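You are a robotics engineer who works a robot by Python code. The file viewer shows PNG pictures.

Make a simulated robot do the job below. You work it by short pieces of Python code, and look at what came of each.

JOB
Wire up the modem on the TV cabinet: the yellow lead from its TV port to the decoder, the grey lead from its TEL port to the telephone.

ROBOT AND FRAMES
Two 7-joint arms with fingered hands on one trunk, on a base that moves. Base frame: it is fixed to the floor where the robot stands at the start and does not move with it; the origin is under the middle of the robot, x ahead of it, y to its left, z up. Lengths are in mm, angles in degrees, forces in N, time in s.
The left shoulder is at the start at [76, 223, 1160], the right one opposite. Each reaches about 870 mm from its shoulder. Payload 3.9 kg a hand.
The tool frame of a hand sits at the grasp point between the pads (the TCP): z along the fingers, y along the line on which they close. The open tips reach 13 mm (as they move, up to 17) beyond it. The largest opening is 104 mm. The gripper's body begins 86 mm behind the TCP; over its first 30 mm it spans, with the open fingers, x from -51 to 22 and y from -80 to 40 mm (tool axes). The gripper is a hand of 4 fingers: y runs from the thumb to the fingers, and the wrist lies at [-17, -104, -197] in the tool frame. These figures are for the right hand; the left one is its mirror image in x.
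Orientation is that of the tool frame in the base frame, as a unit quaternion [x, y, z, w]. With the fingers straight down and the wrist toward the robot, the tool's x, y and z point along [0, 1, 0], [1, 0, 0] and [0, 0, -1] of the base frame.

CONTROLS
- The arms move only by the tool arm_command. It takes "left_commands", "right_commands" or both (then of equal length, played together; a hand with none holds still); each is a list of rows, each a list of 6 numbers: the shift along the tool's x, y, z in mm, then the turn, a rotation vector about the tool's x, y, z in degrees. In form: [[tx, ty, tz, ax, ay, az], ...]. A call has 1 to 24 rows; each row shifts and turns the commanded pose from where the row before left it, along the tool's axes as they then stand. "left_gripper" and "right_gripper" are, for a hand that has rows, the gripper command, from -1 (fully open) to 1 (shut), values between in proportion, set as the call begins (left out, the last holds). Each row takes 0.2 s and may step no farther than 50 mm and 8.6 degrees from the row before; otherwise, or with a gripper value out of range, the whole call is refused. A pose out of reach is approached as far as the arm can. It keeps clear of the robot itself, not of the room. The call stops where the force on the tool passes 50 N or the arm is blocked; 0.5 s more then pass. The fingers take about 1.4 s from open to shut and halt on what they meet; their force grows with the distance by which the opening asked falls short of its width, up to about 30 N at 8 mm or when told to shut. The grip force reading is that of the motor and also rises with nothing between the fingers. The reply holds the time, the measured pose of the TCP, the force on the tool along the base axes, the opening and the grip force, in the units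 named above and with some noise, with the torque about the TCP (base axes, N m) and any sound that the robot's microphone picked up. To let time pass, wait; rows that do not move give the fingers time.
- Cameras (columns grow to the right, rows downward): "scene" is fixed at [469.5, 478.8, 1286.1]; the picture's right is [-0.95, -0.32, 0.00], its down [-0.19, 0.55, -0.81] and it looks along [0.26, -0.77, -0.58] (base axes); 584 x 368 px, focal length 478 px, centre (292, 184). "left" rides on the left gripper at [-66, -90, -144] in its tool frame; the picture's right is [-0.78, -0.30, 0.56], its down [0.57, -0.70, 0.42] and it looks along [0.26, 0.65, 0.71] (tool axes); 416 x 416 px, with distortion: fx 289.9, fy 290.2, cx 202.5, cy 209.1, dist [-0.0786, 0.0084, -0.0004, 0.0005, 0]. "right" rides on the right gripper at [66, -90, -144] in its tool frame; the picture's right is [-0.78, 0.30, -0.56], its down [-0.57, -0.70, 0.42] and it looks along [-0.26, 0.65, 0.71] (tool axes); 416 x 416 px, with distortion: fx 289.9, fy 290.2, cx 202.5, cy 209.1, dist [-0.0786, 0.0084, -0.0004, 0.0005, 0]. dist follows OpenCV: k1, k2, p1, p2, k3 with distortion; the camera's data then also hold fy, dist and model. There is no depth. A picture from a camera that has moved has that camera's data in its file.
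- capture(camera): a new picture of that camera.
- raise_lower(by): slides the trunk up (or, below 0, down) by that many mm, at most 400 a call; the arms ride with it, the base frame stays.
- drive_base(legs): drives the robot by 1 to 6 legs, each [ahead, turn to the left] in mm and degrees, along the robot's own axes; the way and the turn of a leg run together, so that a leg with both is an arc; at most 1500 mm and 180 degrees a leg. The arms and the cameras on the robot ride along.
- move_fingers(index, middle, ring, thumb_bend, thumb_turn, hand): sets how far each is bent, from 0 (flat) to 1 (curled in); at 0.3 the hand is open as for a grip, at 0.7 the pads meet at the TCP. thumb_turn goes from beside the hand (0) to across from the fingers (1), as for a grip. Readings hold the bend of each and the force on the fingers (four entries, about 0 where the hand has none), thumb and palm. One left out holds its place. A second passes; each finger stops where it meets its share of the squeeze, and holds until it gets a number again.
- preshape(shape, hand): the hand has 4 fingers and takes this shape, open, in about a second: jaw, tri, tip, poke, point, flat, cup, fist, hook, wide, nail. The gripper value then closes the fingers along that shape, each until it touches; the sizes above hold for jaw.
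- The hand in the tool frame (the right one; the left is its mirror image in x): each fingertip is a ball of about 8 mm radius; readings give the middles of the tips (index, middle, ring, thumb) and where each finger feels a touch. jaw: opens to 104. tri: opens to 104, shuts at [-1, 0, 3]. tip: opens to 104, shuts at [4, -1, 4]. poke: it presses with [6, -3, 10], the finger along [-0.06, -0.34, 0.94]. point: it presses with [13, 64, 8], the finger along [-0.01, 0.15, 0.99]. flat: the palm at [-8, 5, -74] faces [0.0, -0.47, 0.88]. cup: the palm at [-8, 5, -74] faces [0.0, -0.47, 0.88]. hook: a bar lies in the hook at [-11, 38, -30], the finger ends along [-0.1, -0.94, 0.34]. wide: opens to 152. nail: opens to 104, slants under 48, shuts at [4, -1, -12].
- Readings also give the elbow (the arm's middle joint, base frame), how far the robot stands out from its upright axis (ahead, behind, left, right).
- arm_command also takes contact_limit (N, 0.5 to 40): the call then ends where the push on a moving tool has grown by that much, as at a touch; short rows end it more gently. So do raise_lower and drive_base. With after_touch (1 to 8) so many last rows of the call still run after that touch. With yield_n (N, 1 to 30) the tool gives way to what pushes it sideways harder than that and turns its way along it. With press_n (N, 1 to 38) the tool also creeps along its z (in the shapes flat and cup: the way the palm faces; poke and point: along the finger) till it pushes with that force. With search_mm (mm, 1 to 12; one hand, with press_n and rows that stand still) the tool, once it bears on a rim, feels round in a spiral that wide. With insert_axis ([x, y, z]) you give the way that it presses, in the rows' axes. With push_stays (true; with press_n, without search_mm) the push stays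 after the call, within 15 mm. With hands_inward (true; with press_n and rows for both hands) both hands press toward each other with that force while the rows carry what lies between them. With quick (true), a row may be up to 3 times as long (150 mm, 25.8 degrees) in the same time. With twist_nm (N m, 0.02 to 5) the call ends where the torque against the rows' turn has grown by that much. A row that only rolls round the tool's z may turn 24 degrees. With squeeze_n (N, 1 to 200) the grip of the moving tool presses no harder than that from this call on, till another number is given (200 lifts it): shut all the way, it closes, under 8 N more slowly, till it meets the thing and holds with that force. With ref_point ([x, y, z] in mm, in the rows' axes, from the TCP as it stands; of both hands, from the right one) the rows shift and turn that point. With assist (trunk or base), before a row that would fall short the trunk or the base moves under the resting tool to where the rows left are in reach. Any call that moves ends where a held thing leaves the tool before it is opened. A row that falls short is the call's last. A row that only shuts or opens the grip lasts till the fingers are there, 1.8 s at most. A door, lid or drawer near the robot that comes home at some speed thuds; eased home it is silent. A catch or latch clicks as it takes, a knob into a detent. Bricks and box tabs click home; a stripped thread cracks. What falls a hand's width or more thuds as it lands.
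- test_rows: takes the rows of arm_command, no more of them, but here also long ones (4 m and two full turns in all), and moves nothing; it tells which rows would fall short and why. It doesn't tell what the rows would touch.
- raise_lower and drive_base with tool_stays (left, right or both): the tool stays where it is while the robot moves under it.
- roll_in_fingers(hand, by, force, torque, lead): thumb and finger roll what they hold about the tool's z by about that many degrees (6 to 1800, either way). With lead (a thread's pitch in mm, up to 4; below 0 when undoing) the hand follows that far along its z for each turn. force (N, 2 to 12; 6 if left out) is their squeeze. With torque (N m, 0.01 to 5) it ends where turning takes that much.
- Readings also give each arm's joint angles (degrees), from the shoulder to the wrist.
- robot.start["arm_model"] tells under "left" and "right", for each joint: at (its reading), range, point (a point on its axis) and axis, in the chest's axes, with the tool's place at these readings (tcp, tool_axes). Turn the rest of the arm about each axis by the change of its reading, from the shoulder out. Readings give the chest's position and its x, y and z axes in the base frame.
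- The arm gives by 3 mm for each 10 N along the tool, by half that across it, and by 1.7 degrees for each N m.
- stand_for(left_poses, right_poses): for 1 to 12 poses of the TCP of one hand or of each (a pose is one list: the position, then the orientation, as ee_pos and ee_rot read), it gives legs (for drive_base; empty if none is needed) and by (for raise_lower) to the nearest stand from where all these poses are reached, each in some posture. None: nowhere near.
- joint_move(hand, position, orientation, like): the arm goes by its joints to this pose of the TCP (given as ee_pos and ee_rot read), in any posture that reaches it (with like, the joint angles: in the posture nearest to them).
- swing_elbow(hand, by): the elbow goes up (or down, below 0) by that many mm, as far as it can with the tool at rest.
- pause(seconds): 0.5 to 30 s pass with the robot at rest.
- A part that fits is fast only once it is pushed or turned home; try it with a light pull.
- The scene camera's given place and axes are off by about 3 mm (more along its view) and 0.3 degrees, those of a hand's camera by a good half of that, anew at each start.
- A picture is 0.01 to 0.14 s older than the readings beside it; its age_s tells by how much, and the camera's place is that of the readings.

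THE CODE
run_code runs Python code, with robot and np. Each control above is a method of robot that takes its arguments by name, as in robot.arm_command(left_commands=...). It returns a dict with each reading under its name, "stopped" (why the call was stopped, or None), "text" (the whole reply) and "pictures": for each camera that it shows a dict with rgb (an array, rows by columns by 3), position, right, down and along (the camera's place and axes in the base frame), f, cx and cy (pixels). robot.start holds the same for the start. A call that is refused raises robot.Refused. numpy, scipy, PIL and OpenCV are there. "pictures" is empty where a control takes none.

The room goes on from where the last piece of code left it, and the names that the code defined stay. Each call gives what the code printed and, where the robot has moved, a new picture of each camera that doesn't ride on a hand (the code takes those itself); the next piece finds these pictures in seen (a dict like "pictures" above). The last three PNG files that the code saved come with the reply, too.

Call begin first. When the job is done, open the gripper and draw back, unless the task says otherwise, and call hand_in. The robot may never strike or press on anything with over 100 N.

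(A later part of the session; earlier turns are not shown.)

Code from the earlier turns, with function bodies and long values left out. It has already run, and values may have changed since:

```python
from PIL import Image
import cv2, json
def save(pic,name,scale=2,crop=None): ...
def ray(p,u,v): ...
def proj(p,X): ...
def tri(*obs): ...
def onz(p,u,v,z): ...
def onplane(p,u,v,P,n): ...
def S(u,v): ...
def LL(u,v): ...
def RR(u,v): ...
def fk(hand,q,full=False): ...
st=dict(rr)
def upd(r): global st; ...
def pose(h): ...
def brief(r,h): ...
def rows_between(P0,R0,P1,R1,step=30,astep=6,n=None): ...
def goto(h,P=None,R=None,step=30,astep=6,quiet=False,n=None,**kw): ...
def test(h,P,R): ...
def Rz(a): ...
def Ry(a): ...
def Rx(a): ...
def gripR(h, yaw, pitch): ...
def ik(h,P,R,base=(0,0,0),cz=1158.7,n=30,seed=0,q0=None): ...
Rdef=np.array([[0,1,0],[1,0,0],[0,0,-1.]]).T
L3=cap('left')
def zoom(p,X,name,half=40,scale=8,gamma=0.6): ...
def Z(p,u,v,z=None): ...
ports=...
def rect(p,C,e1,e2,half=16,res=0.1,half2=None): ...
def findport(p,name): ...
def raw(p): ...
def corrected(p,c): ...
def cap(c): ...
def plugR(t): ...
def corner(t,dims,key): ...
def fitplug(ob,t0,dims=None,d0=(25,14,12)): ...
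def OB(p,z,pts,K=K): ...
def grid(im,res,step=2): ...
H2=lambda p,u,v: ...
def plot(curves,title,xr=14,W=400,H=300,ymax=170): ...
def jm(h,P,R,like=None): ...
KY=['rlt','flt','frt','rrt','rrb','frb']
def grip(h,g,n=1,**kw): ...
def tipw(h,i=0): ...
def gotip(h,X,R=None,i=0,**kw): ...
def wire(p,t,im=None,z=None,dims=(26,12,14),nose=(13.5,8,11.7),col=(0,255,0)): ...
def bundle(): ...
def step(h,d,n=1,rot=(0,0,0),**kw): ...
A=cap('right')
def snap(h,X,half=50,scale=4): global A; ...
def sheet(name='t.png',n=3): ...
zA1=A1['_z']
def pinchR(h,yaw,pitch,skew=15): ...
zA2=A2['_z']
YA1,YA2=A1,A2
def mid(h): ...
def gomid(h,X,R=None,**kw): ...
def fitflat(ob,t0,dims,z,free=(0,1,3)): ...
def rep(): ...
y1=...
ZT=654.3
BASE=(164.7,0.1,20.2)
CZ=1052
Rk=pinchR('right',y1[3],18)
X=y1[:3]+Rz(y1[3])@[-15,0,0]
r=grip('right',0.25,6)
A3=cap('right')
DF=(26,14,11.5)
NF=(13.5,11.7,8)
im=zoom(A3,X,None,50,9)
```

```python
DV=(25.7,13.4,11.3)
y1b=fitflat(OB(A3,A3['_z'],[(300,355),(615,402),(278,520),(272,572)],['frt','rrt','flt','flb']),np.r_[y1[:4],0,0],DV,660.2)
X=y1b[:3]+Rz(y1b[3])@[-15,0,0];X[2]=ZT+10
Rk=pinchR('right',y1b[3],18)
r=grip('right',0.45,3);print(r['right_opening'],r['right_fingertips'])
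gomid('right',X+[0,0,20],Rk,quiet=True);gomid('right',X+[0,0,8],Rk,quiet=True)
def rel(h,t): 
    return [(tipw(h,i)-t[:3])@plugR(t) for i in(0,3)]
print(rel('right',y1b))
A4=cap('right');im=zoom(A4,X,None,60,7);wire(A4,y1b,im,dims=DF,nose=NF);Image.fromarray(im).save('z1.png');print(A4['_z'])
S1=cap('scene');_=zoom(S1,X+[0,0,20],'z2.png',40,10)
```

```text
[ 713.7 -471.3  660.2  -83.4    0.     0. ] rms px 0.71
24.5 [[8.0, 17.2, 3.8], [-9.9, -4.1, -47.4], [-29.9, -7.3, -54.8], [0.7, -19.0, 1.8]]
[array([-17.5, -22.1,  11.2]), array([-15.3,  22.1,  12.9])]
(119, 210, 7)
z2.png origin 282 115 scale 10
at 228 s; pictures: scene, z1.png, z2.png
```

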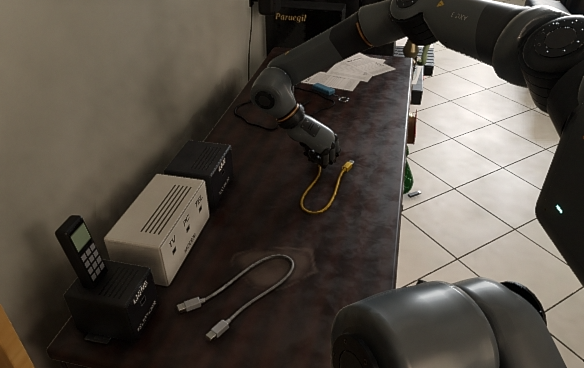

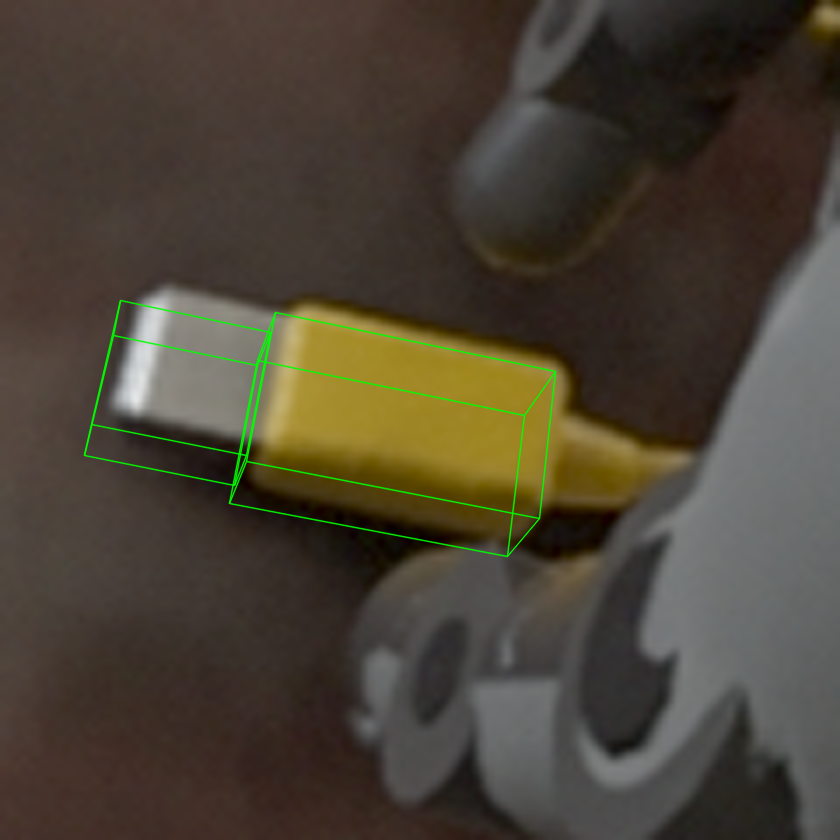

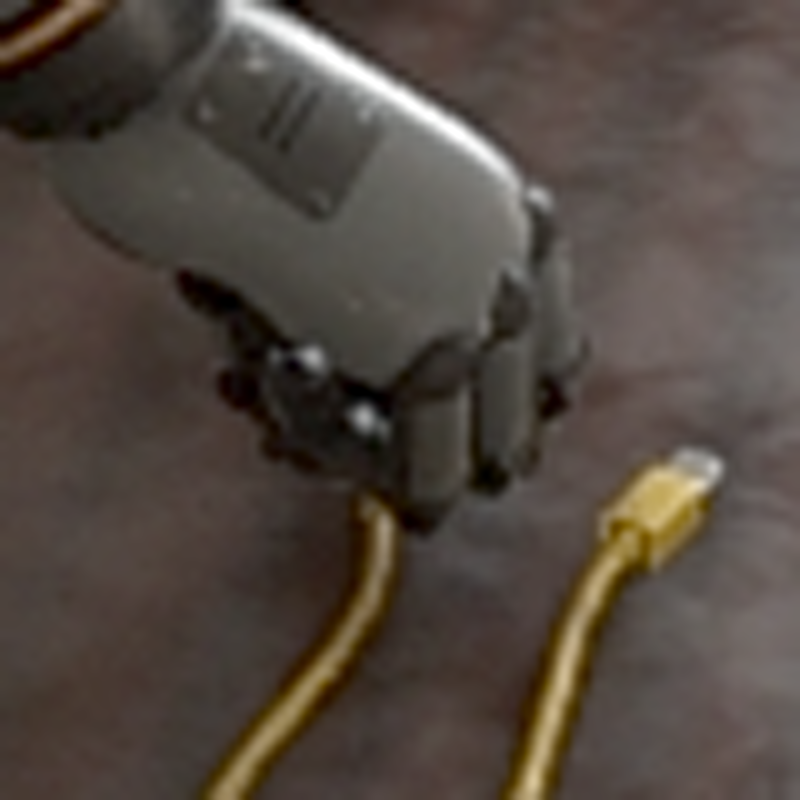

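```python
def cen(p):
    a=np.asarray(p['rgb']).astype(float);u,v=proj(p,X).astype(int)
    w=np.clip(a[...,0]+a[...,1]-2*a[...,2]-80,0,60)[220:320,130:200]
    yy,xx=np.mgrid[220:320,130:200];return np.array([(w*xx).sum(),(w*yy).sum()])/w.sum()
print(np.round(cen(A4),2).tolist(),A4['position'],proj(A4,X),A4['age_s'])
for i in range(6):
    if i%2==0: r=upd(robot.pause(seconds=0.5));print('  ee',r['right_ee_pos'],r['right_ee_rot'],r['chest position'],r['right_opening'])
    p=cap('right');print(np.round(cen(p),2).tolist(),p['position'],proj(p,X),p['age_s'])
```

```text
[177.87, 267.24] [ 782.7 -475.4  833.8] [179.2 270.4] 0.029
  ee [711.8, -448.7, 674.5] [-0.649, 0.745, -0.129, -0.086] [166.2, 0.2, 1050.1] 27.7
[177.92, 268.72] [ 782.5 -476.   831.6] [181.  269.5] 0.04
[177.92, 268.68] [ 782.5 -476.   831.6] [181.  269.5] 0.04
  ee [711.7, -448.9, 674.5] [-0.649, 0.745, -0.129, -0.086] [166.1, 0.1, 1050.1] 27.7
[177.99, 268.84] [ 782.4 -476.2  831.6] [181.3 269.8] 0.051
[178.0, 268.84] [ 782.4 -476.2  831.6] [181.3 269.8] 0.051
  ee [711.7, -448.9, 674.5] [-0.649, 0.745, -0.129, -0.086] [166.1, 0.1, 1050.1] 27.7
[178.03, 268.76] [ 782.4 -476.1  831.6] [181.2 269.7] 0.029
[178.06, 268.93] [ 782.4 -476.1  831.6] [181.2 269.7] 0.029
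at 229 s; pictures: scene
```

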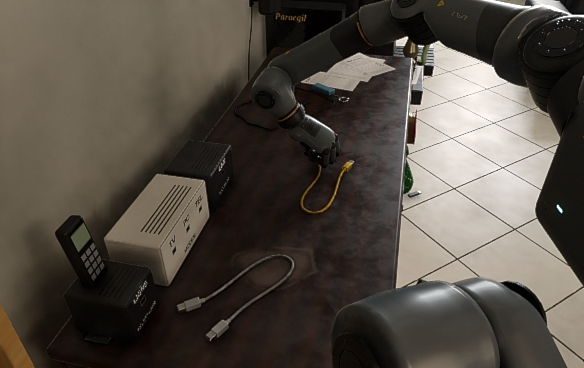

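```python
def settle(t=0.8): return upd(robot.pause(seconds=t))
def capw(c,t=0.8):
    settle(t);return cap(c)
A4=cap('right');im=zoom(A4,X,None,50,9);wire(A4,y1b,im,dims=DF,nose=NF)
def tips(p,h,im):
    u0,v0,s=p['_z']
    for i in(0,3):
        w=tipw(h,i);c=(proj(p,w)-[u0,v0]+.5)*s-.5;cv2.circle(im,tuple(int(x) for x in c),int(8*p['f']/((w-p['position'])@p['along'])*s),(255,0,0),1)
tips(A4,'right',im);Image.fromarray(im).save('z1.png');print(A4['_z'],rel('right',y1b))
```

```text
(131, 220, 9) [array([-18. , -21.5,  11.4]), array([-15.7,  22.6,  13.1])]
at 229 s; pictures: z1.png
```

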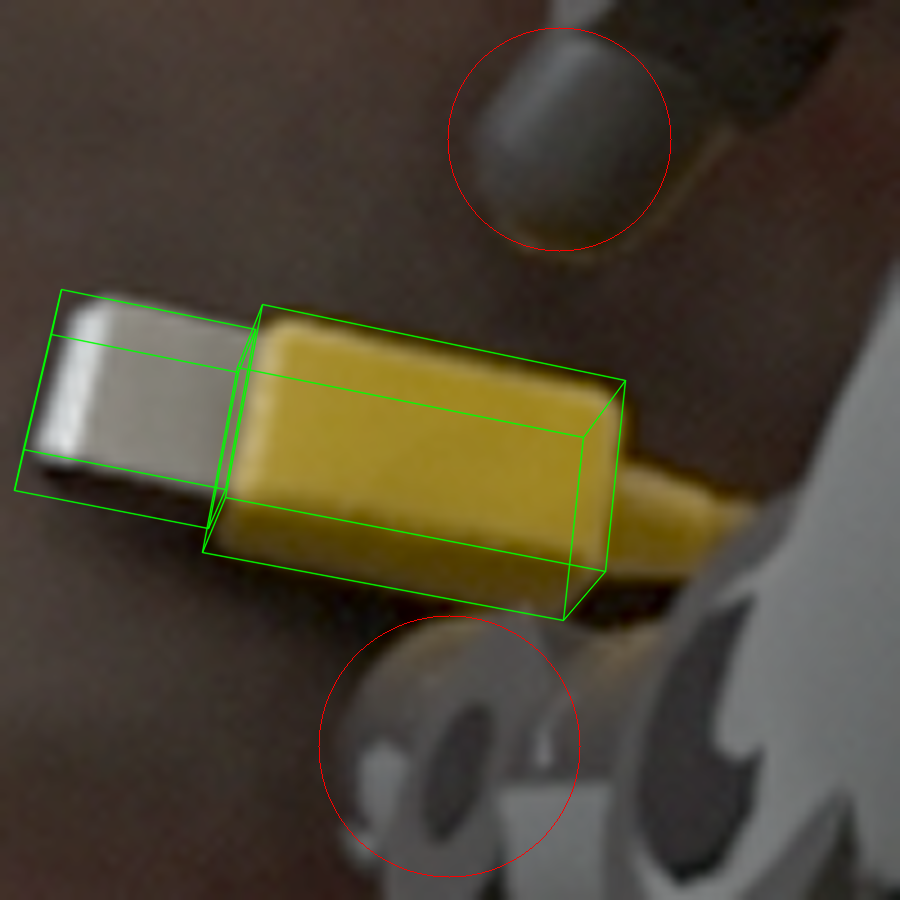

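```python
def pinchR(h,yaw,pitch,skew=15,roll=2.5):
    s=1 if h=='right' else -1
    return Rz(yaw)@Rx(-s*roll)@Rz(-yaw)@gripR(h,yaw,pitch)@Rz(s*skew)
Rk=pinchR('right',y1b[3],18)
X=y1b[:3]+Rz(y1b[3])@[-14.5,0,0];X[2]=ZT+10
gomid('right',X+[0,0,4],Rk,quiet=True);settle();print(rel('right',y1b))
r=gomid('right',X+[0,0,-4],Rk,step=1,contact_limit=2);settle();print(rel('right',y1b),st['right_finger forces'],st['right_force'])
A4=cap('right');im=zoom(A4,X,None,50,9);wire(A4,y1b,im,dims=DF,nose=NF);tips(A4,'right',im);Image.fromarray(im).save('z1.png')
```

```text
[array([-15.8, -22.6,   8.3]), array([-12.9,  21.5,   8.1])]
t=232.3 stop=stopped in row 5 (right hand): the force on the tool changed by as much as was asked; the commanded pose now lies on the row's line, as far along as the tool got pos=[ 710.8 -451.9  668.1] F=[ 0.8 -0.3 -0.4] T=[-0.01, 0.0, 0.02] open=27.9 gf=0.0 ff=[0.0, 0.0, 0.1, 0.1, 0.6, 0.0] q=[54.8, 80.1, -98.1, 50.0, -70.1, 92.4, 9.5]
   >> right joints allow a turn about the tool's z of: [130.0, -190.0]
   >> stopped in row 5 (right hand): the force on the tool changed by as much as was asked; the commanded pose now lies on the row's line, as far along as the tool got
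   err [-0.8 -0.6  5.8] 0.2
[array([-14.6, -22.6,   6.2]), array([-11.7,  21.5,   6. ])] [0.0, 0.0, 0.0, 0.1, 0.7, 0.1] [0.0, -0.3, 0.4]
at 233 s; pictures: scene, z1.png
```

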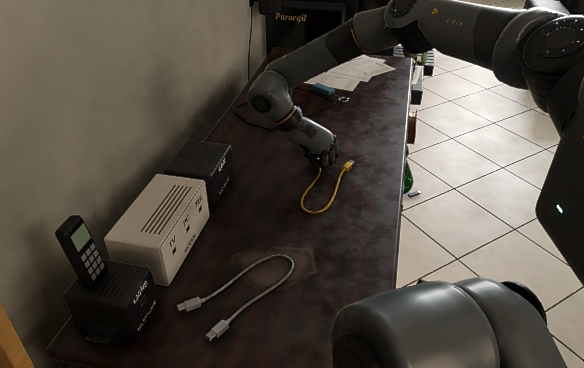

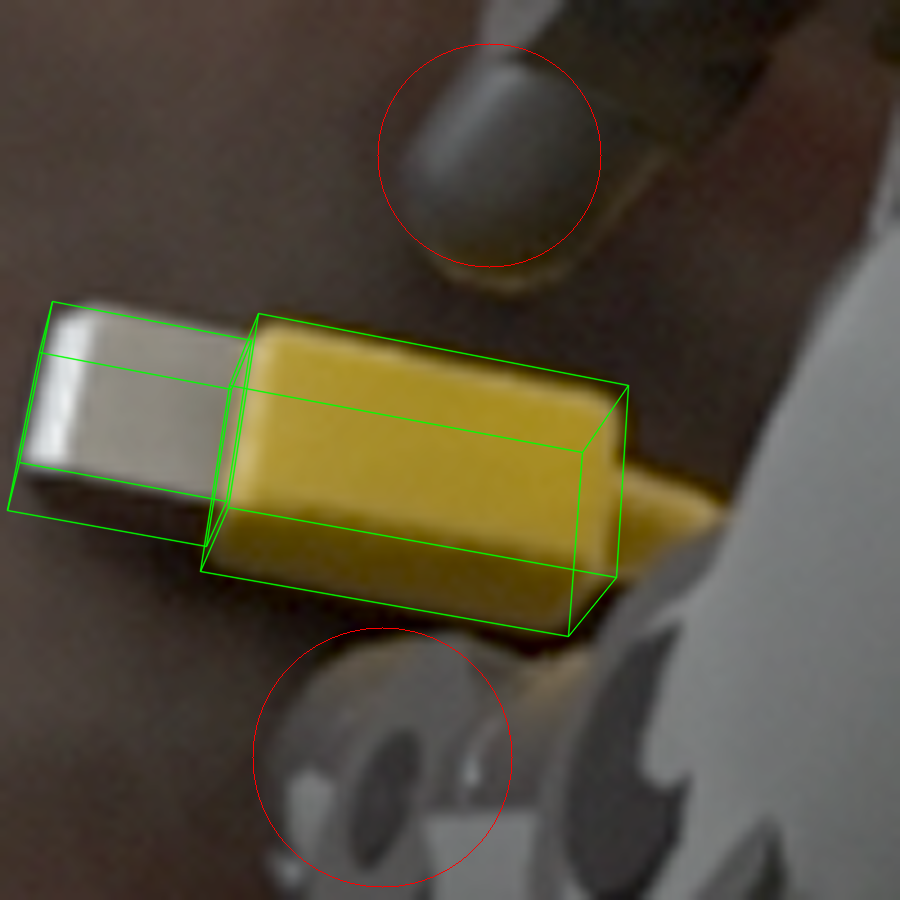

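```python
step('right',(0,0,70),3)
goto('right',(690,-150,820),pinchR('right',0,0,0,0))
def camR(h):
    p=L3 if h=='left' else A4
    P,R=p['tool'] if h=='right' else L3['tool']
    return R.T@(p['position']-P),R.T@np.c_[p['right'],p['down'],p['along']]
for o in ik('left',(560,-20,800),Rz(-60)@Ry(-40)@Rdef,base=BASE,cz=CZ,n=8)[:3]: print(round(o[0]),o[1],o[2])
print(camR('left'))
```

```text
t=237.8 stop=None pos=[ 690.8 -148.1  821.6] F=[-0.3  0.7  0.6] T=[-0.02, 0.02, 0.0] open=27.9 gf=0.1 ff=[0.0, 0.1, 0.0, 0.1, 0.1, 0.1] q=[81.4, 80.9, -86.9, 108.2, -99.3, 107.9, -27.8]
   >> right joints allow a turn about the tool's z of: [220.0, -120.0]
   err [0.8 1.9 1.6] 0.1
27 [ 45.6  46.7 -81.2 117.2 -36.3  -2.6  88.5] [291.9 459.2 917.7]
23 [  62.4   49.3  -79.7  117.  -141.2    2.3 -148.9] [335.9 465.3 989.9]
(array([ -63.9,  -88.4, -140.3]), array([[-0.8,  0.6,  0.3],
       [-0.3, -0.7,  0.6],
       [ 0.6,  0.4,  0.7]]))
at 238 s; pictures: scene
```

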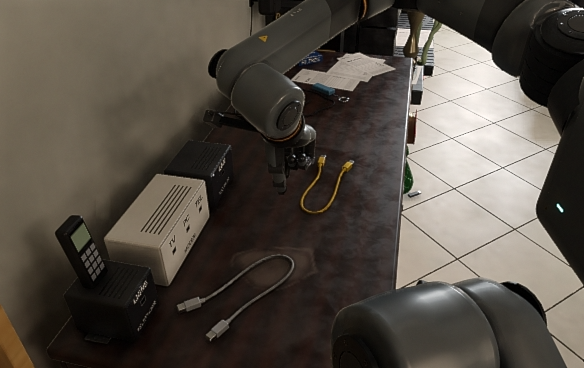

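```python
r=upd(robot.preshape(shape='nail',hand='right'));print(r['right_opening'],r['right_fingertips'])
for g in(0,0.3,0.5,0.65,0.75):
    grip('right',g,4);r=settle(.5);print(g,r['right_opening'],r['right_bend'],r['right_fingertips'])
    if g==0.5: N1=cap('right');S2=cap('scene')
N2=cap('right')
Image.fromarray(np.hstack([zoom(p,pose('right')[0]+[0,0,15],None,60,6) for p in(N1,N2)])).save('z1.png')
_=zoom(S2,pose('right')[0]+[0,0,20],'z2.png',35,12)
```

```text
95.3 [[11.5, 56.5, 3.4], [-10.6, -3.1, -44.4], [-29.5, -6.6, -54.0], [0.2, -59.7, 0.2]]
0 51.9 [0.58, 0.93, 0.95, 0.4, 1.0] [[10.2, 32.5, -8.5], [-10.7, -3.1, -46.2], [-29.5, -6.6, -54.0], [1.3, -33.6, -10.0]]
0.3 35.4 [0.68, 0.93, 0.95, 0.48, 1.0] [[9.0, 25.0, -11.4], [-10.7, -3.1, -46.2], [-29.5, -6.6, -54.0], [0.9, -26.1, -13.3]]
0.5 26.2 [0.71, 0.93, 0.95, 0.5, 1.0] [[8.5, 20.2, -12.2], [-10.7, -3.1, -46.2], [-29.5, -6.6, -54.0], [0.5, -22.6, -13.1]]
0.65 17.5 [0.73, 0.93, 0.95, 0.5, 1.0] [[9.0, 15.8, -12.1], [-10.7, -3.1, -46.2], [-29.5, -6.6, -54.0], [0.0, -17.9, -13.3]]
0.75 12.0 [0.73, 0.93, 0.95, 0.5, 1.0] [[7.3, 12.6, -12.1], [-10.7, -3.1, -46.2], [-29.5, -6.6, -54.0], [1.1, -14.9, -13.4]]
z2.png origin 252 134 scale 12
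at 250 s; pictures: scene, z1.png, z2.png
```

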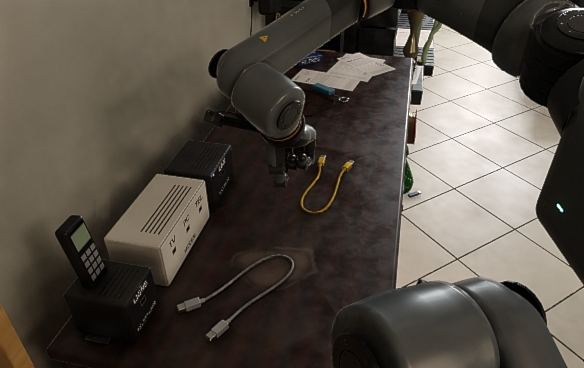

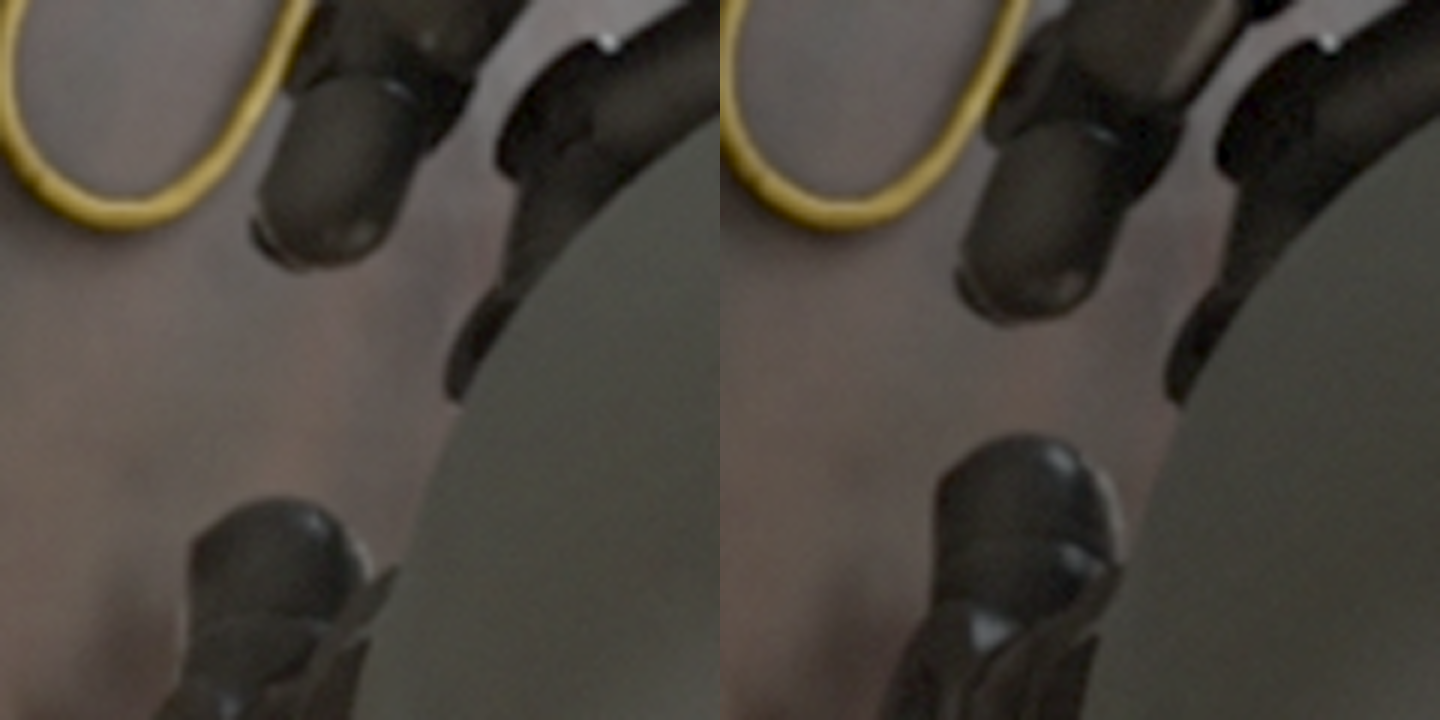

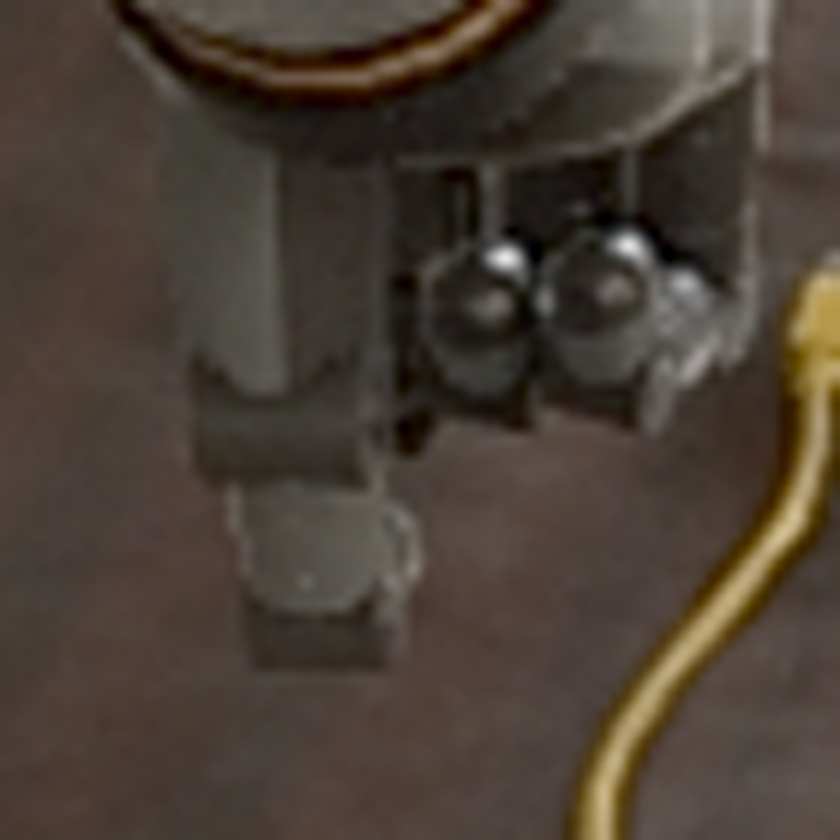

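```python
grip('right',0.5,4);settle(.5)
Rk=pinchR('right',y1b[3],5,10,1.5)
X=y1b[:3]+Rz(y1b[3])@[-16,0,0];X[2]=ZT+10
print(test('right',X+[0,0,60],Rk))
gomid('right',X+[0,0,60],Rk);gomid('right',X+[0,0,12],Rk,quiet=True);settle();gomid('right',X+[0,0,6],Rk,quiet=True);settle();print(rel('right',y1b))
r=step('right',(0,0,-1),5,press_n=3);r=step('right',(0,0,0),5,press_n=3);brief(r,'right');settle();print(rel('right',y1b),st['right_finger forces'],st['right_force'])
A4=cap('right');im=zoom(A4,X,None,50,9);wire(A4,y1b,im,dims=DF,nose=NF);tips(A4,'right',im);Image.fromarray(im).save('z1.png')
```

```text
every row is in reach
right fingertips at the last pose, as now bent (base frame): [[691.0, -461.0, 737.0], [716.0, -439.0, 769.0], [721.0, -420.0, 775.0], [734.0, -454.0, 737.0]]
t=255.0 stop=None pos=[ 711.  -450.1  711.5] F=[ 0.2  0.8 -0.3] T=[0.01, 0.02, 0.0] open=27.3 gf=0.0 ff=[0.0, 0.0, 0.0, 0.0, 0.1, 0.0] q=[55.4, 86.1, -94.9, 51.1, -65.8, 98.4, -5.4]
   >> right joints allow a turn about the tool's z of: [160.0, -170.0]
   err [-0.   2.  -0.3] 0.2
[array([-15.4, -21. ,   9.1]), array([-16.9,  22.6,   8.8])]
t=260.9 stop=None pos=[ 710.3 -453.8  649.1] F=[-0.5 -0.1  5.2] T=[0.01, -0.16, 0.0] open=27.4 gf=0.1 ff=[0.1, 0.1, 0.0, 0.1, 5.0, 0.0] q=[49.5, 77.8, -95.1, 41.8, -63.6, 93.6, -8.3]
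   >> right joints allow a turn about the tool's z of: [140.0, -170.0]
[array([-14.7, -20.8,   1.9]), array([-15. ,  21. ,   3.4])] [0.0, 0.0, 0.0, 0.1, 5.8, 0.0] [-1.4, 1.0, 6.0]
at 262 s; pictures: scene, z1.png
```

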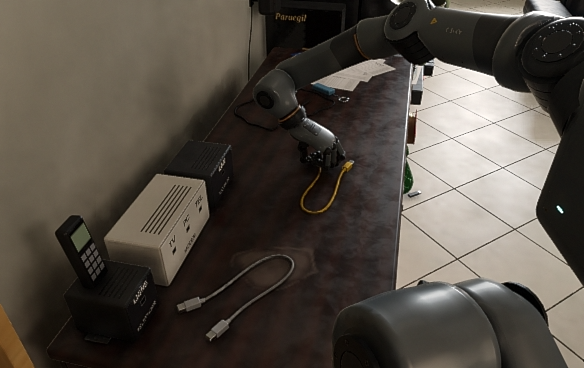

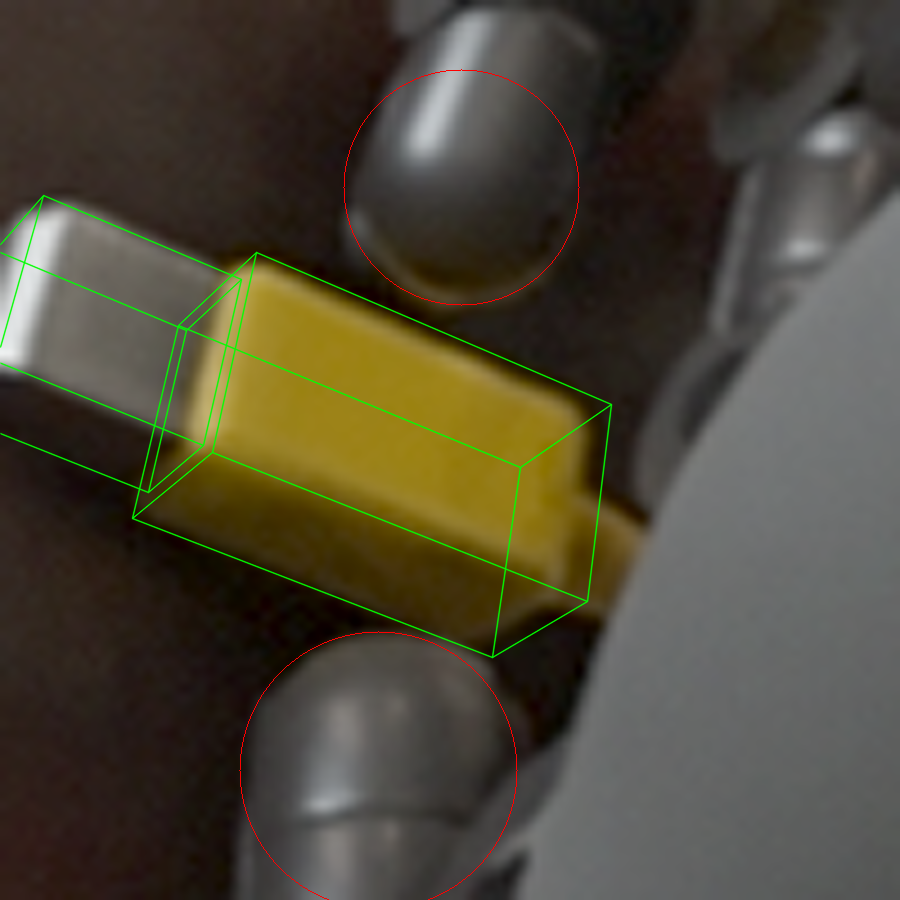

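```python
r=grip('right',1,1,squeeze_n=5,press_n=3);brief(r,'right');settle();print(rel('right',y1b),st['right_fingertips'])
T=[]
def shot(h,X,t=None,half=50,scale=6,dims=DF,nose=NF):
    global A
    A=cap(h);im=zoom(A,X,None,half,scale)
    if t is not None: wire(A,t,im,dims=dims,nose=nose)
    T.append(im);return A
shot('right',X-Rz(y1b[3])@[-8,0,0],y1b)
r=step('right',(0,0,16),2);settle();brief(st,'right');print(st['right_fingertips'])
shot('right',X-Rz(y1b[3])@[-8,0,-16],None);sheet(n=2)
```

```text
t=263.4 stop=None pos=[ 712.1 -453.   650.2] F=[0.8 0.5 1.2] T=[0.03, 0.01, 0.03] open=10.4 gf=5.3 ff=[3.1, 0.0, 0.0, 0.0, 4.5, 0.0] q=[49.5, 77.8, -95.1, 41.9, -63.7, 93.7, -8.3]
   >> right joints allow a turn about the tool's z of: [140.0, -170.0]
[array([-13.5, -10.5,   3. ]), array([-14.9,  15.7,   3.6])] [[7.8, 10.0, -12.1], [-10.8, -1.6, -55.1], [-30.4, -4.8, -62.1], [2.1, -15.6, -13.4]]
t=266.0 stop=None pos=[ 710.6 -452.5  666.4] F=[-0.4 -0.5 -0.3] T=[-0.03, -0.01, 0.01] open=8.7 gf=4.9 ff=[4.1, 0.0, 0.0, 0.1, 4.0, 0.0] q=[50.8, 80.3, -94.7, 44.8, -64.4, 94.8, -7.3]
[[7.8, 10.0, -12.1], [-10.8, -1.6, -55.1], [-30.4, -4.8, -62.1], [2.1, -15.6, -13.4]]
at 266 s; pictures: scene, t.png
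```

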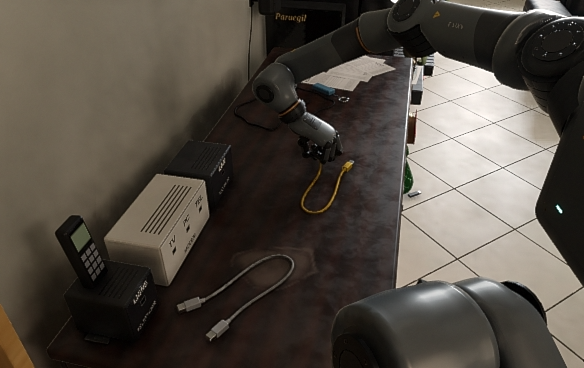

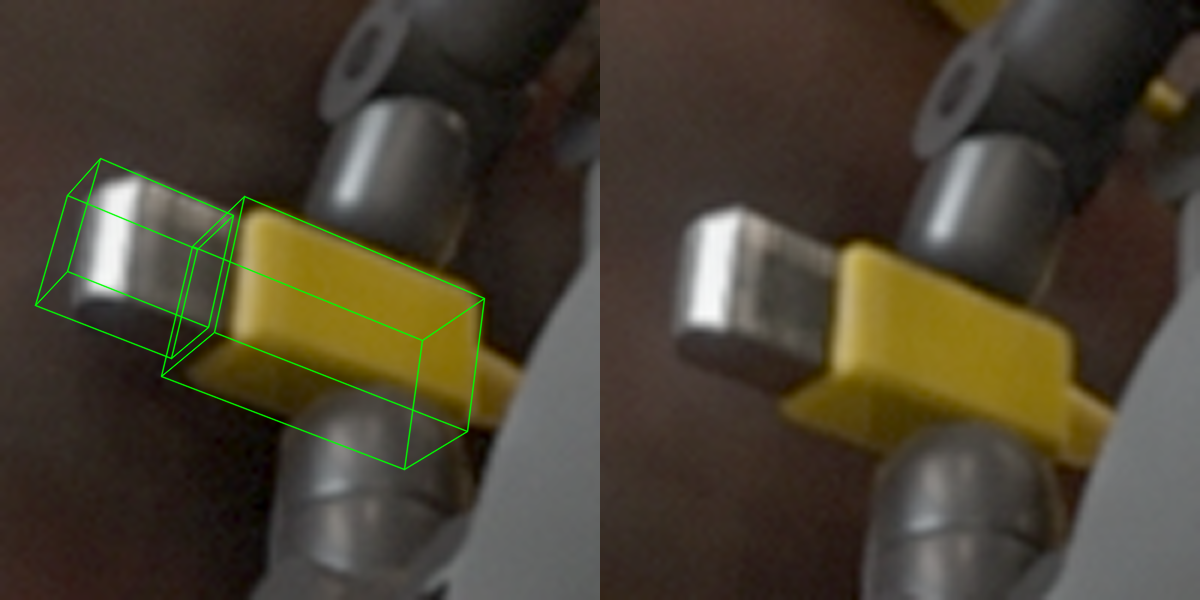

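```python
T=[]
def pinchw(h):
    P,R=pose(h);return P+R@mid(h)
Rk2=pinchR('right',y1b[3],12,10,1.5)
gomid('right',pinchw('right'),Rk2,quiet=True)
step('right',(0,0,-12),3)
r=step('right',(0,0,-1),6,press_n=3);settle();brief(st,'right');print(pinchw('right'))
shot('right',pinchw('right')+Rz(y1b[3])@[8,0,0],y1b)
r=grip('right',1,5,squeeze_n=15);settle();brief(st,'right');print(st['right_fingertips'])
shot('right',pinchw('right')+Rz(y1b[3])@[8,0,0],y1b)
r=step('right',(0,0,32),4);settle();brief(st,'right');print(st['right_fingertips'])
shot('right',pinchw('right')+Rz(y1b[3])@[8,0,0],y1b+[0,0,32,0,0,0]);sheet(n=3)
```

```text
t=270.2 stop=None pos=[ 710.5 -453.3  650.5] F=[ 0.7 -0.1  4.6] T=[0.04, -0.04, -0.01] open=9.9 gf=4.7 ff=[4.8, 0.0, 0.1, 0.0, 8.4, 0.1] q=[51.4, 78.7, -95.9, 46.6, -68.8, 91.5, -0.4]
[ 713.9 -454.6  663.2]
t=272.0 stop=None pos=[ 709.6 -453.8  648.6] F=[-1.   0.   3.7] T=[0.02, -0.07, 0.01] open=8.5 gf=15.0 ff=[13.8, 0.1, 0.0, 0.0, 16.3, 0.1] q=[51.3, 78.7, -95.9, 46.5, -68.8, 91.5, -0.4]
[[7.6, 9.1, -11.6], [-11.1, -1.8, -56.6], [-30.3, -4.4, -64.1], [0.0, -14.4, -14.2]]
t=274.1 stop=None pos=[ 710.2 -454.1  680.1] F=[-0.5  0.2 -0.9] T=[-0.01, 0.01, -0.06] open=7.8 gf=14.7 ff=[14.0, 0.0, 0.0, 0.0, 13.2, 0.1] q=[53.9, 83.1, -95.3, 51.4, -70.2, 94.0, 0.8]
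[[7.6, 9.1, -11.6], [-11.1, -1.8, -56.6], [-30.3, -4.4, -64.1], [0.0, -14.4, -14.2]]
at 274 s; pictures: scene, t.png
```

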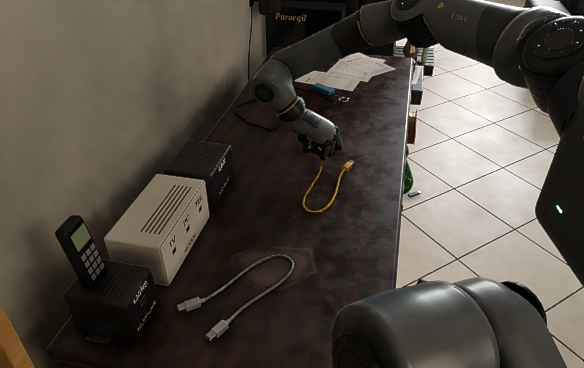

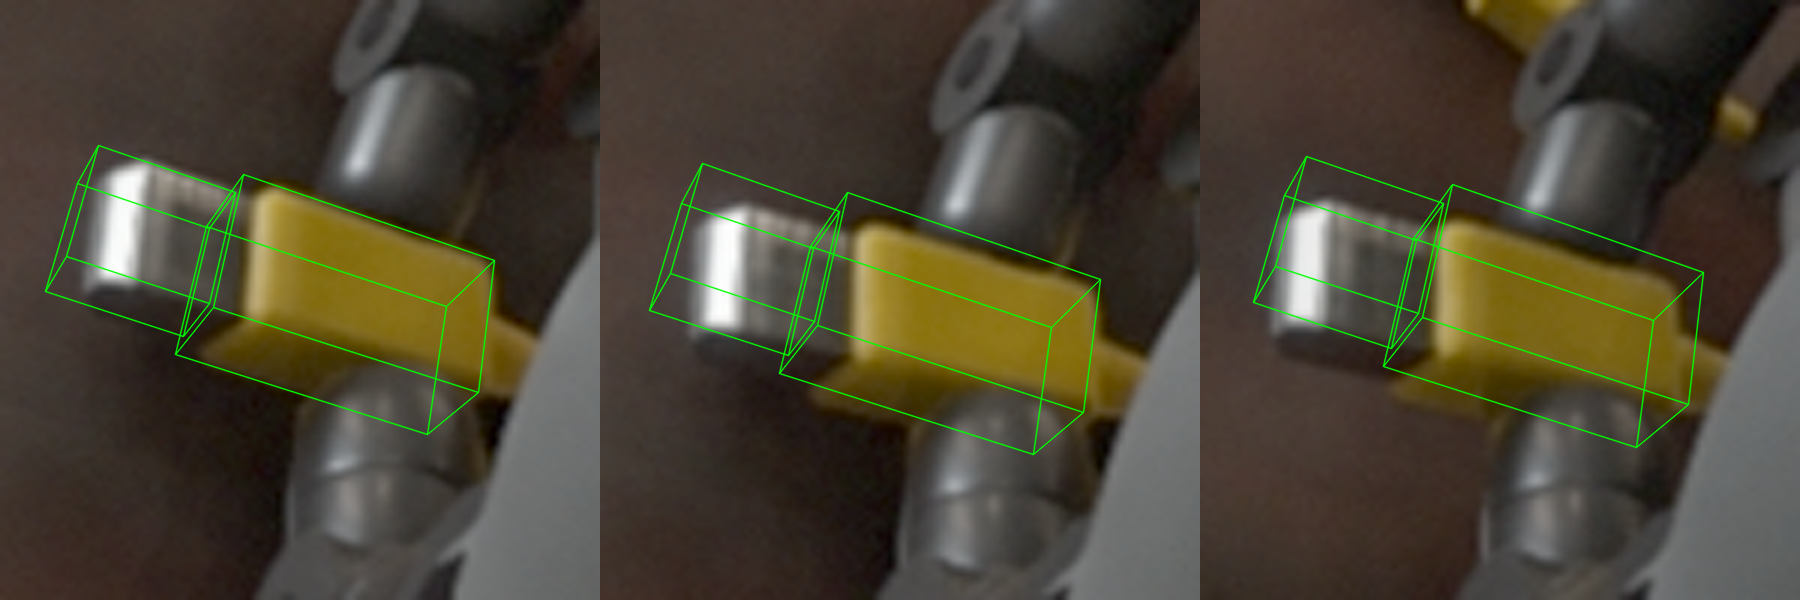

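```python
YAW=5.6;nI=Rz(YAW)@[1,0,0];tI=Rz(YAW)@[0,1,0]
gomid('right',(705,-420,740),pinchR('right',-70,12,10,1.5),step=15,quiet=True)
gomid('right',(725,-230,750),pinchR('right',-25,12,10,1.5),step=15,astep=4,quiet=True)
Rk3=pinchR('right',YAW,8,10,1.5)
gomid('right',ports['TV']-nI*75+[0,0,20],Rk3,step=15,astep=4)
settle();A=cap('right');save(A,'r.png')
for yaw,pit,P in[(-60,-30,(735,100,735)),(-70,-35,(760,95,735)),(-50,-35,(730,85,735))]:
    R=Rz(yaw)@Ry(pit)@Rdef;cp,cR=camR('left');C=np.array(P)+R@cp
    fake=dict(L3);fake.update(position=C,right=(R@cR)[:,0],down=(R@cR)[:,1],along=(R@cR)[:,2])
    print(yaw,pit,C,proj(fake,[ports['TV'],ports['TV']-nI*60]),np.linalg.norm(C-ports['TV']),'wrist',np.array(P)+R@[17,-104,-197])
    for o in ik('left',P,R,base=BASE,cz=CZ,n=8)[:3]: print('    ',round(o[0]),o[1],o[2])
```

```text
t=281.7 stop=None pos=[781.9 -43.6 710.8] F=[ 0.   0.4 -0.1] T=[0.01, 0.0, -0.01] open=7.8 gf=14.8 ff=[14.9, 0.0, 0.0, 0.0, 14.0, 0.1] q=[78.2, 48.9, -92.5, 73.7, -105.9, 98.6, -21.1]
   >> right joints allow a turn about the tool's z of: [200.0, -150.0]
   err [-1.5 -0.4 -1.7] 0.2
-60 -30 [606.3 195.1 812.3] [[196.4 214.8]
 [233.6 196.1]] 357.9951625530104 wrist [655.4 271.8 853.6]
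     61 [ 60.5  38.1 -85.   76.2 -13.9  24.5  77.4] [362.7 427.2 954.4]
     58 [ 53.4  35.2 -73.1  72.3 -34.5  29.7  89.8] [351.2 418.2 923.4]
     27 [  95.3   30.4 -119.8   70.4 -134.7  -33.2 -124.5] [ 432.3  367.1 1097.1]
-70 -35 [647.6 216.8 799.2] [[197.2 236.5]
 [237.7 212.6]] 341.56725660443044 wrist [708.2 287.  836.7]
     51 [ 62.9  27.8 -86.2  56.2  -6.5  44.4  68.2] [393.1 383.9 945.4]
     47 [ 55.3  23.8 -69.4  51.5 -28.7  49.   77.4] [381.8 370.  912.4]
     25 [  91.2   20.1 -122.2   49.3 -139.   -52.4 -118.8] [ 449.5  328.6 1059.7]
-50 -35 [582.8 161.  799.2] [[215.7 217.6]
 [251.4 202.8]] 351.5608764786558 wrist [615.6 247.7 836.7]
     60 [ 48.9  37.6 -75.2  84.1 -20.2  11.4  77.5] [329.3 427.7 909.5]
     46 [ 55.2  41.2 -79.9  97.9  57.3  -1.1   6.6] [340.  440.3 941. ]
     33 [  82.9   38.2 -104.1   79.5 -130.5  -19.3 -139.4] [ 404.7  412.  1052.2]
at 283 s; pictures: scene, r.png
```

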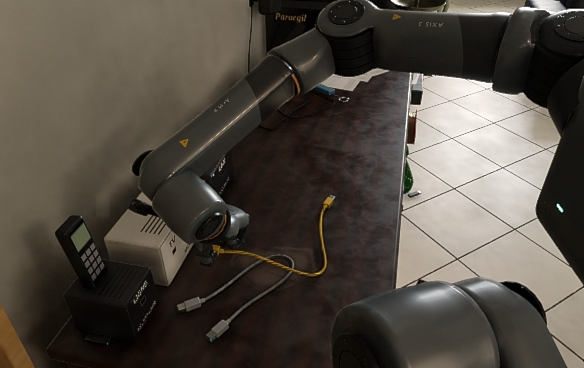

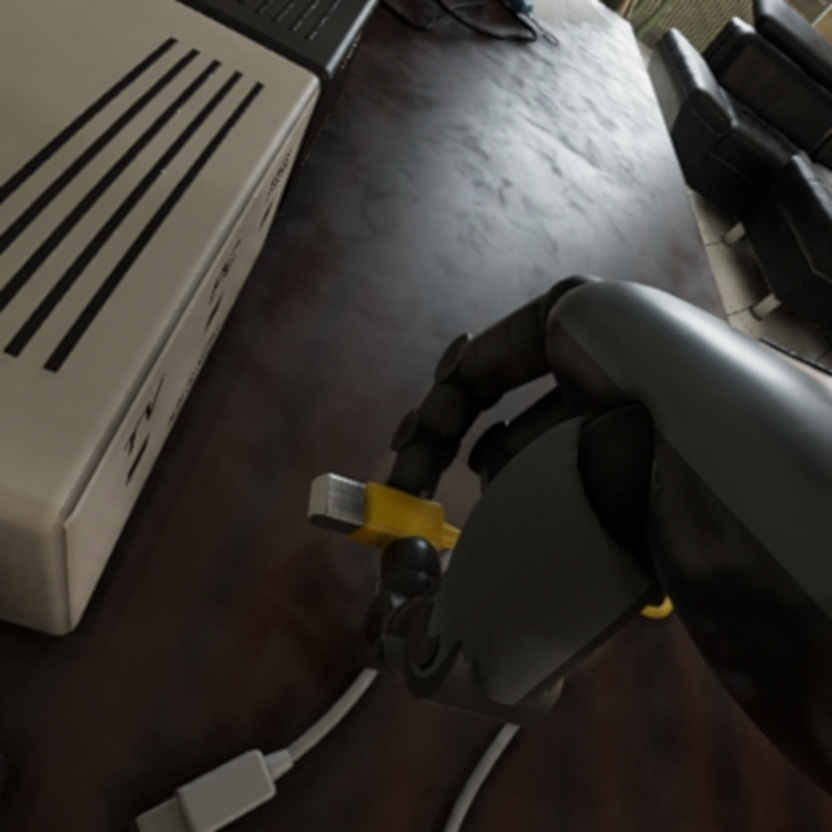

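```python
grip('left',0.7,5)
RL=Rz(-65)@Ry(-32)@Rdef
goto('left',(620,220,790),Rz(-40)@Ry(-15)@Rdef,quiet=True)
print(test('left',(745,115,730),RL))
goto('left',(745,115,730),RL)
settle(1.2);LA=cap('left');RA=cap('right');save(LA,'l.png')
tp=pinchw('right')+nI*15
_=zoom(LA,tp+nI*20,'z1.png',45,10);_=zoom(RA,tp,'z2.png',50,9)
```

```text
every row is in reach
left fingertips at the last pose, as now bent (base frame): [[743.0, 99.0, 734.0], [743.0, 145.0, 767.0], [757.0, 160.0, 771.0], [739.0, 127.0, 718.0]]
t=289.7 stop=None pos=[744.5 116.9 727.6] F=[-0.5 -0.1 -0.3] T=[0.0, 0.03, -0.02] open=15.4 gf=0.0 ff=[0.1, 0.1, 0.0, 0.0, 0.1, 0.0] q=[38.5, 20.2, -34.2, 80.2, 93.7, -55.0, -60.0]
   >> left joints allow a turn about the tool's z of: [70.0, -90.0]
   err [-0.5  1.9 -2.4] 0.3
z1.png origin 165 140 scale 10
z2.png origin 133 198 scale 9
at 291 s; pictures: scene, l.png, z1.png, z2.png
```

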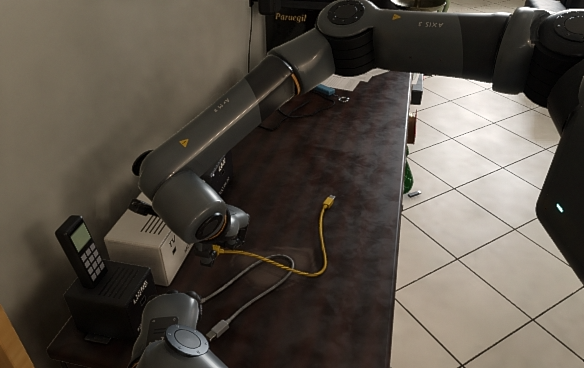

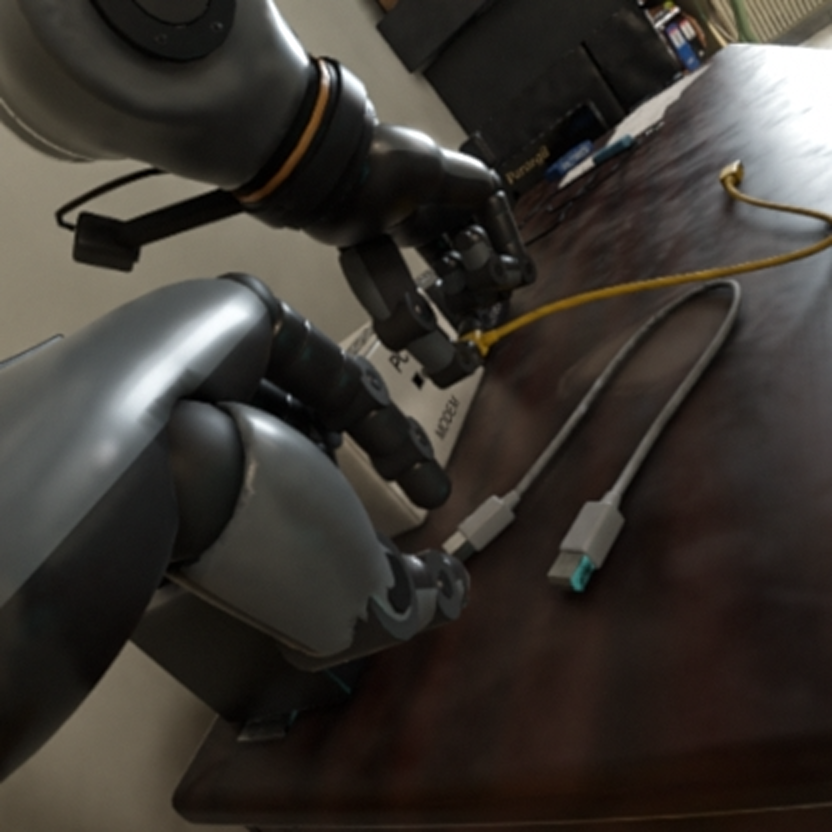

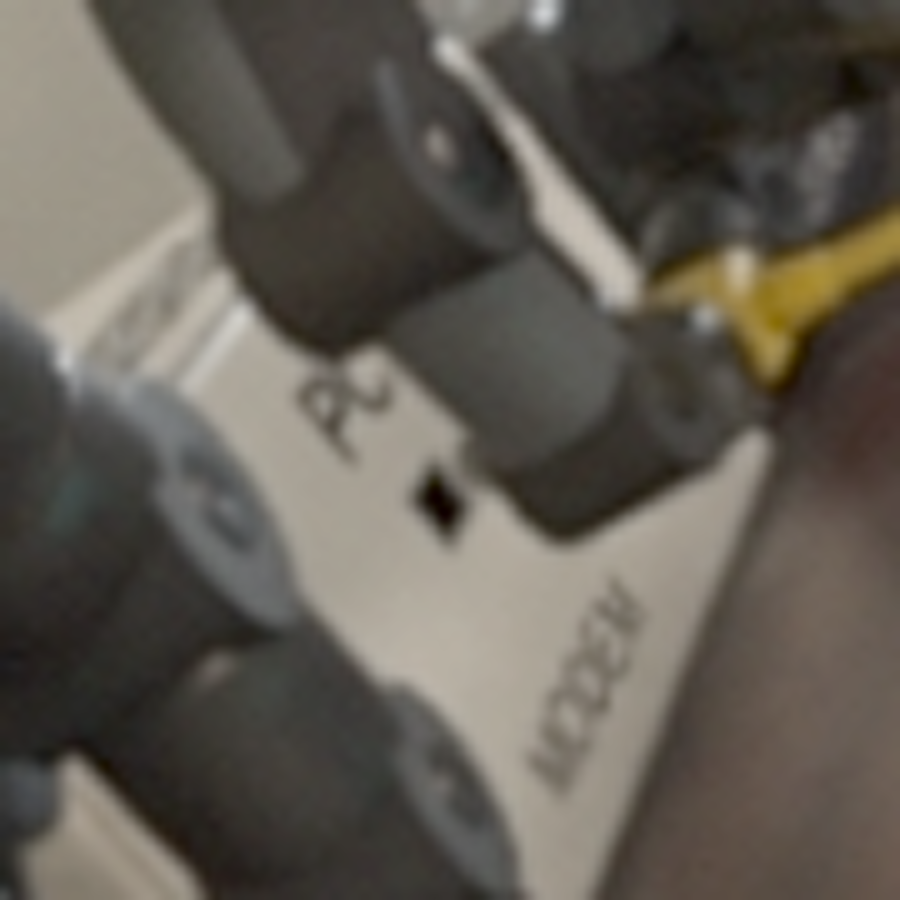

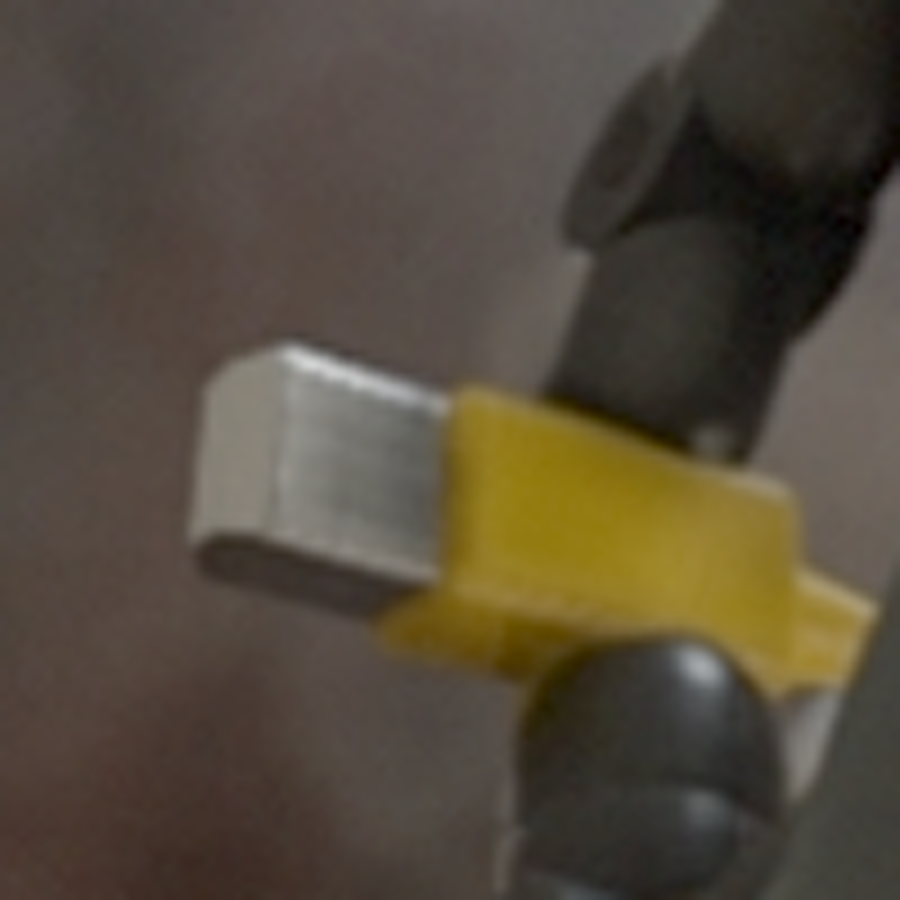

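```python
gomid('right',(770,-45,725),pinchR('right',55,8,10,1.5),step=15,astep=4)
settle(1.2);LB=cap('left');RB=cap('right');save(LB,'l.png')
tp=pinchw('right')+Rz(55)@[8,0,0]
_=zoom(LB,tp,'z1.png',32,14);_=zoom(RB,tp,'z2.png',50,9)
```

```text
t=293.8 stop=None pos=[771.1 -47.5 712.4] F=[-0.4 -0.3  0.3] T=[-0.02, -0.02, 0.03] open=7.8 gf=14.9 ff=[14.8, 0.0, 0.0, 0.0, 14.0, 0.0] q=[82.0, 64.7, -98.9, 101.1, -124.3, 77.6, -48.1]
   >> right joints allow a turn about the tool's z of: [260.0, -160.0]
   err [0.4 0.5 0.9] 0.3
z1.png origin 206 137 scale 14
z2.png origin 144 200 scale 9
at 295 s; pictures: scene, l.png, z1.png, z2.png
```

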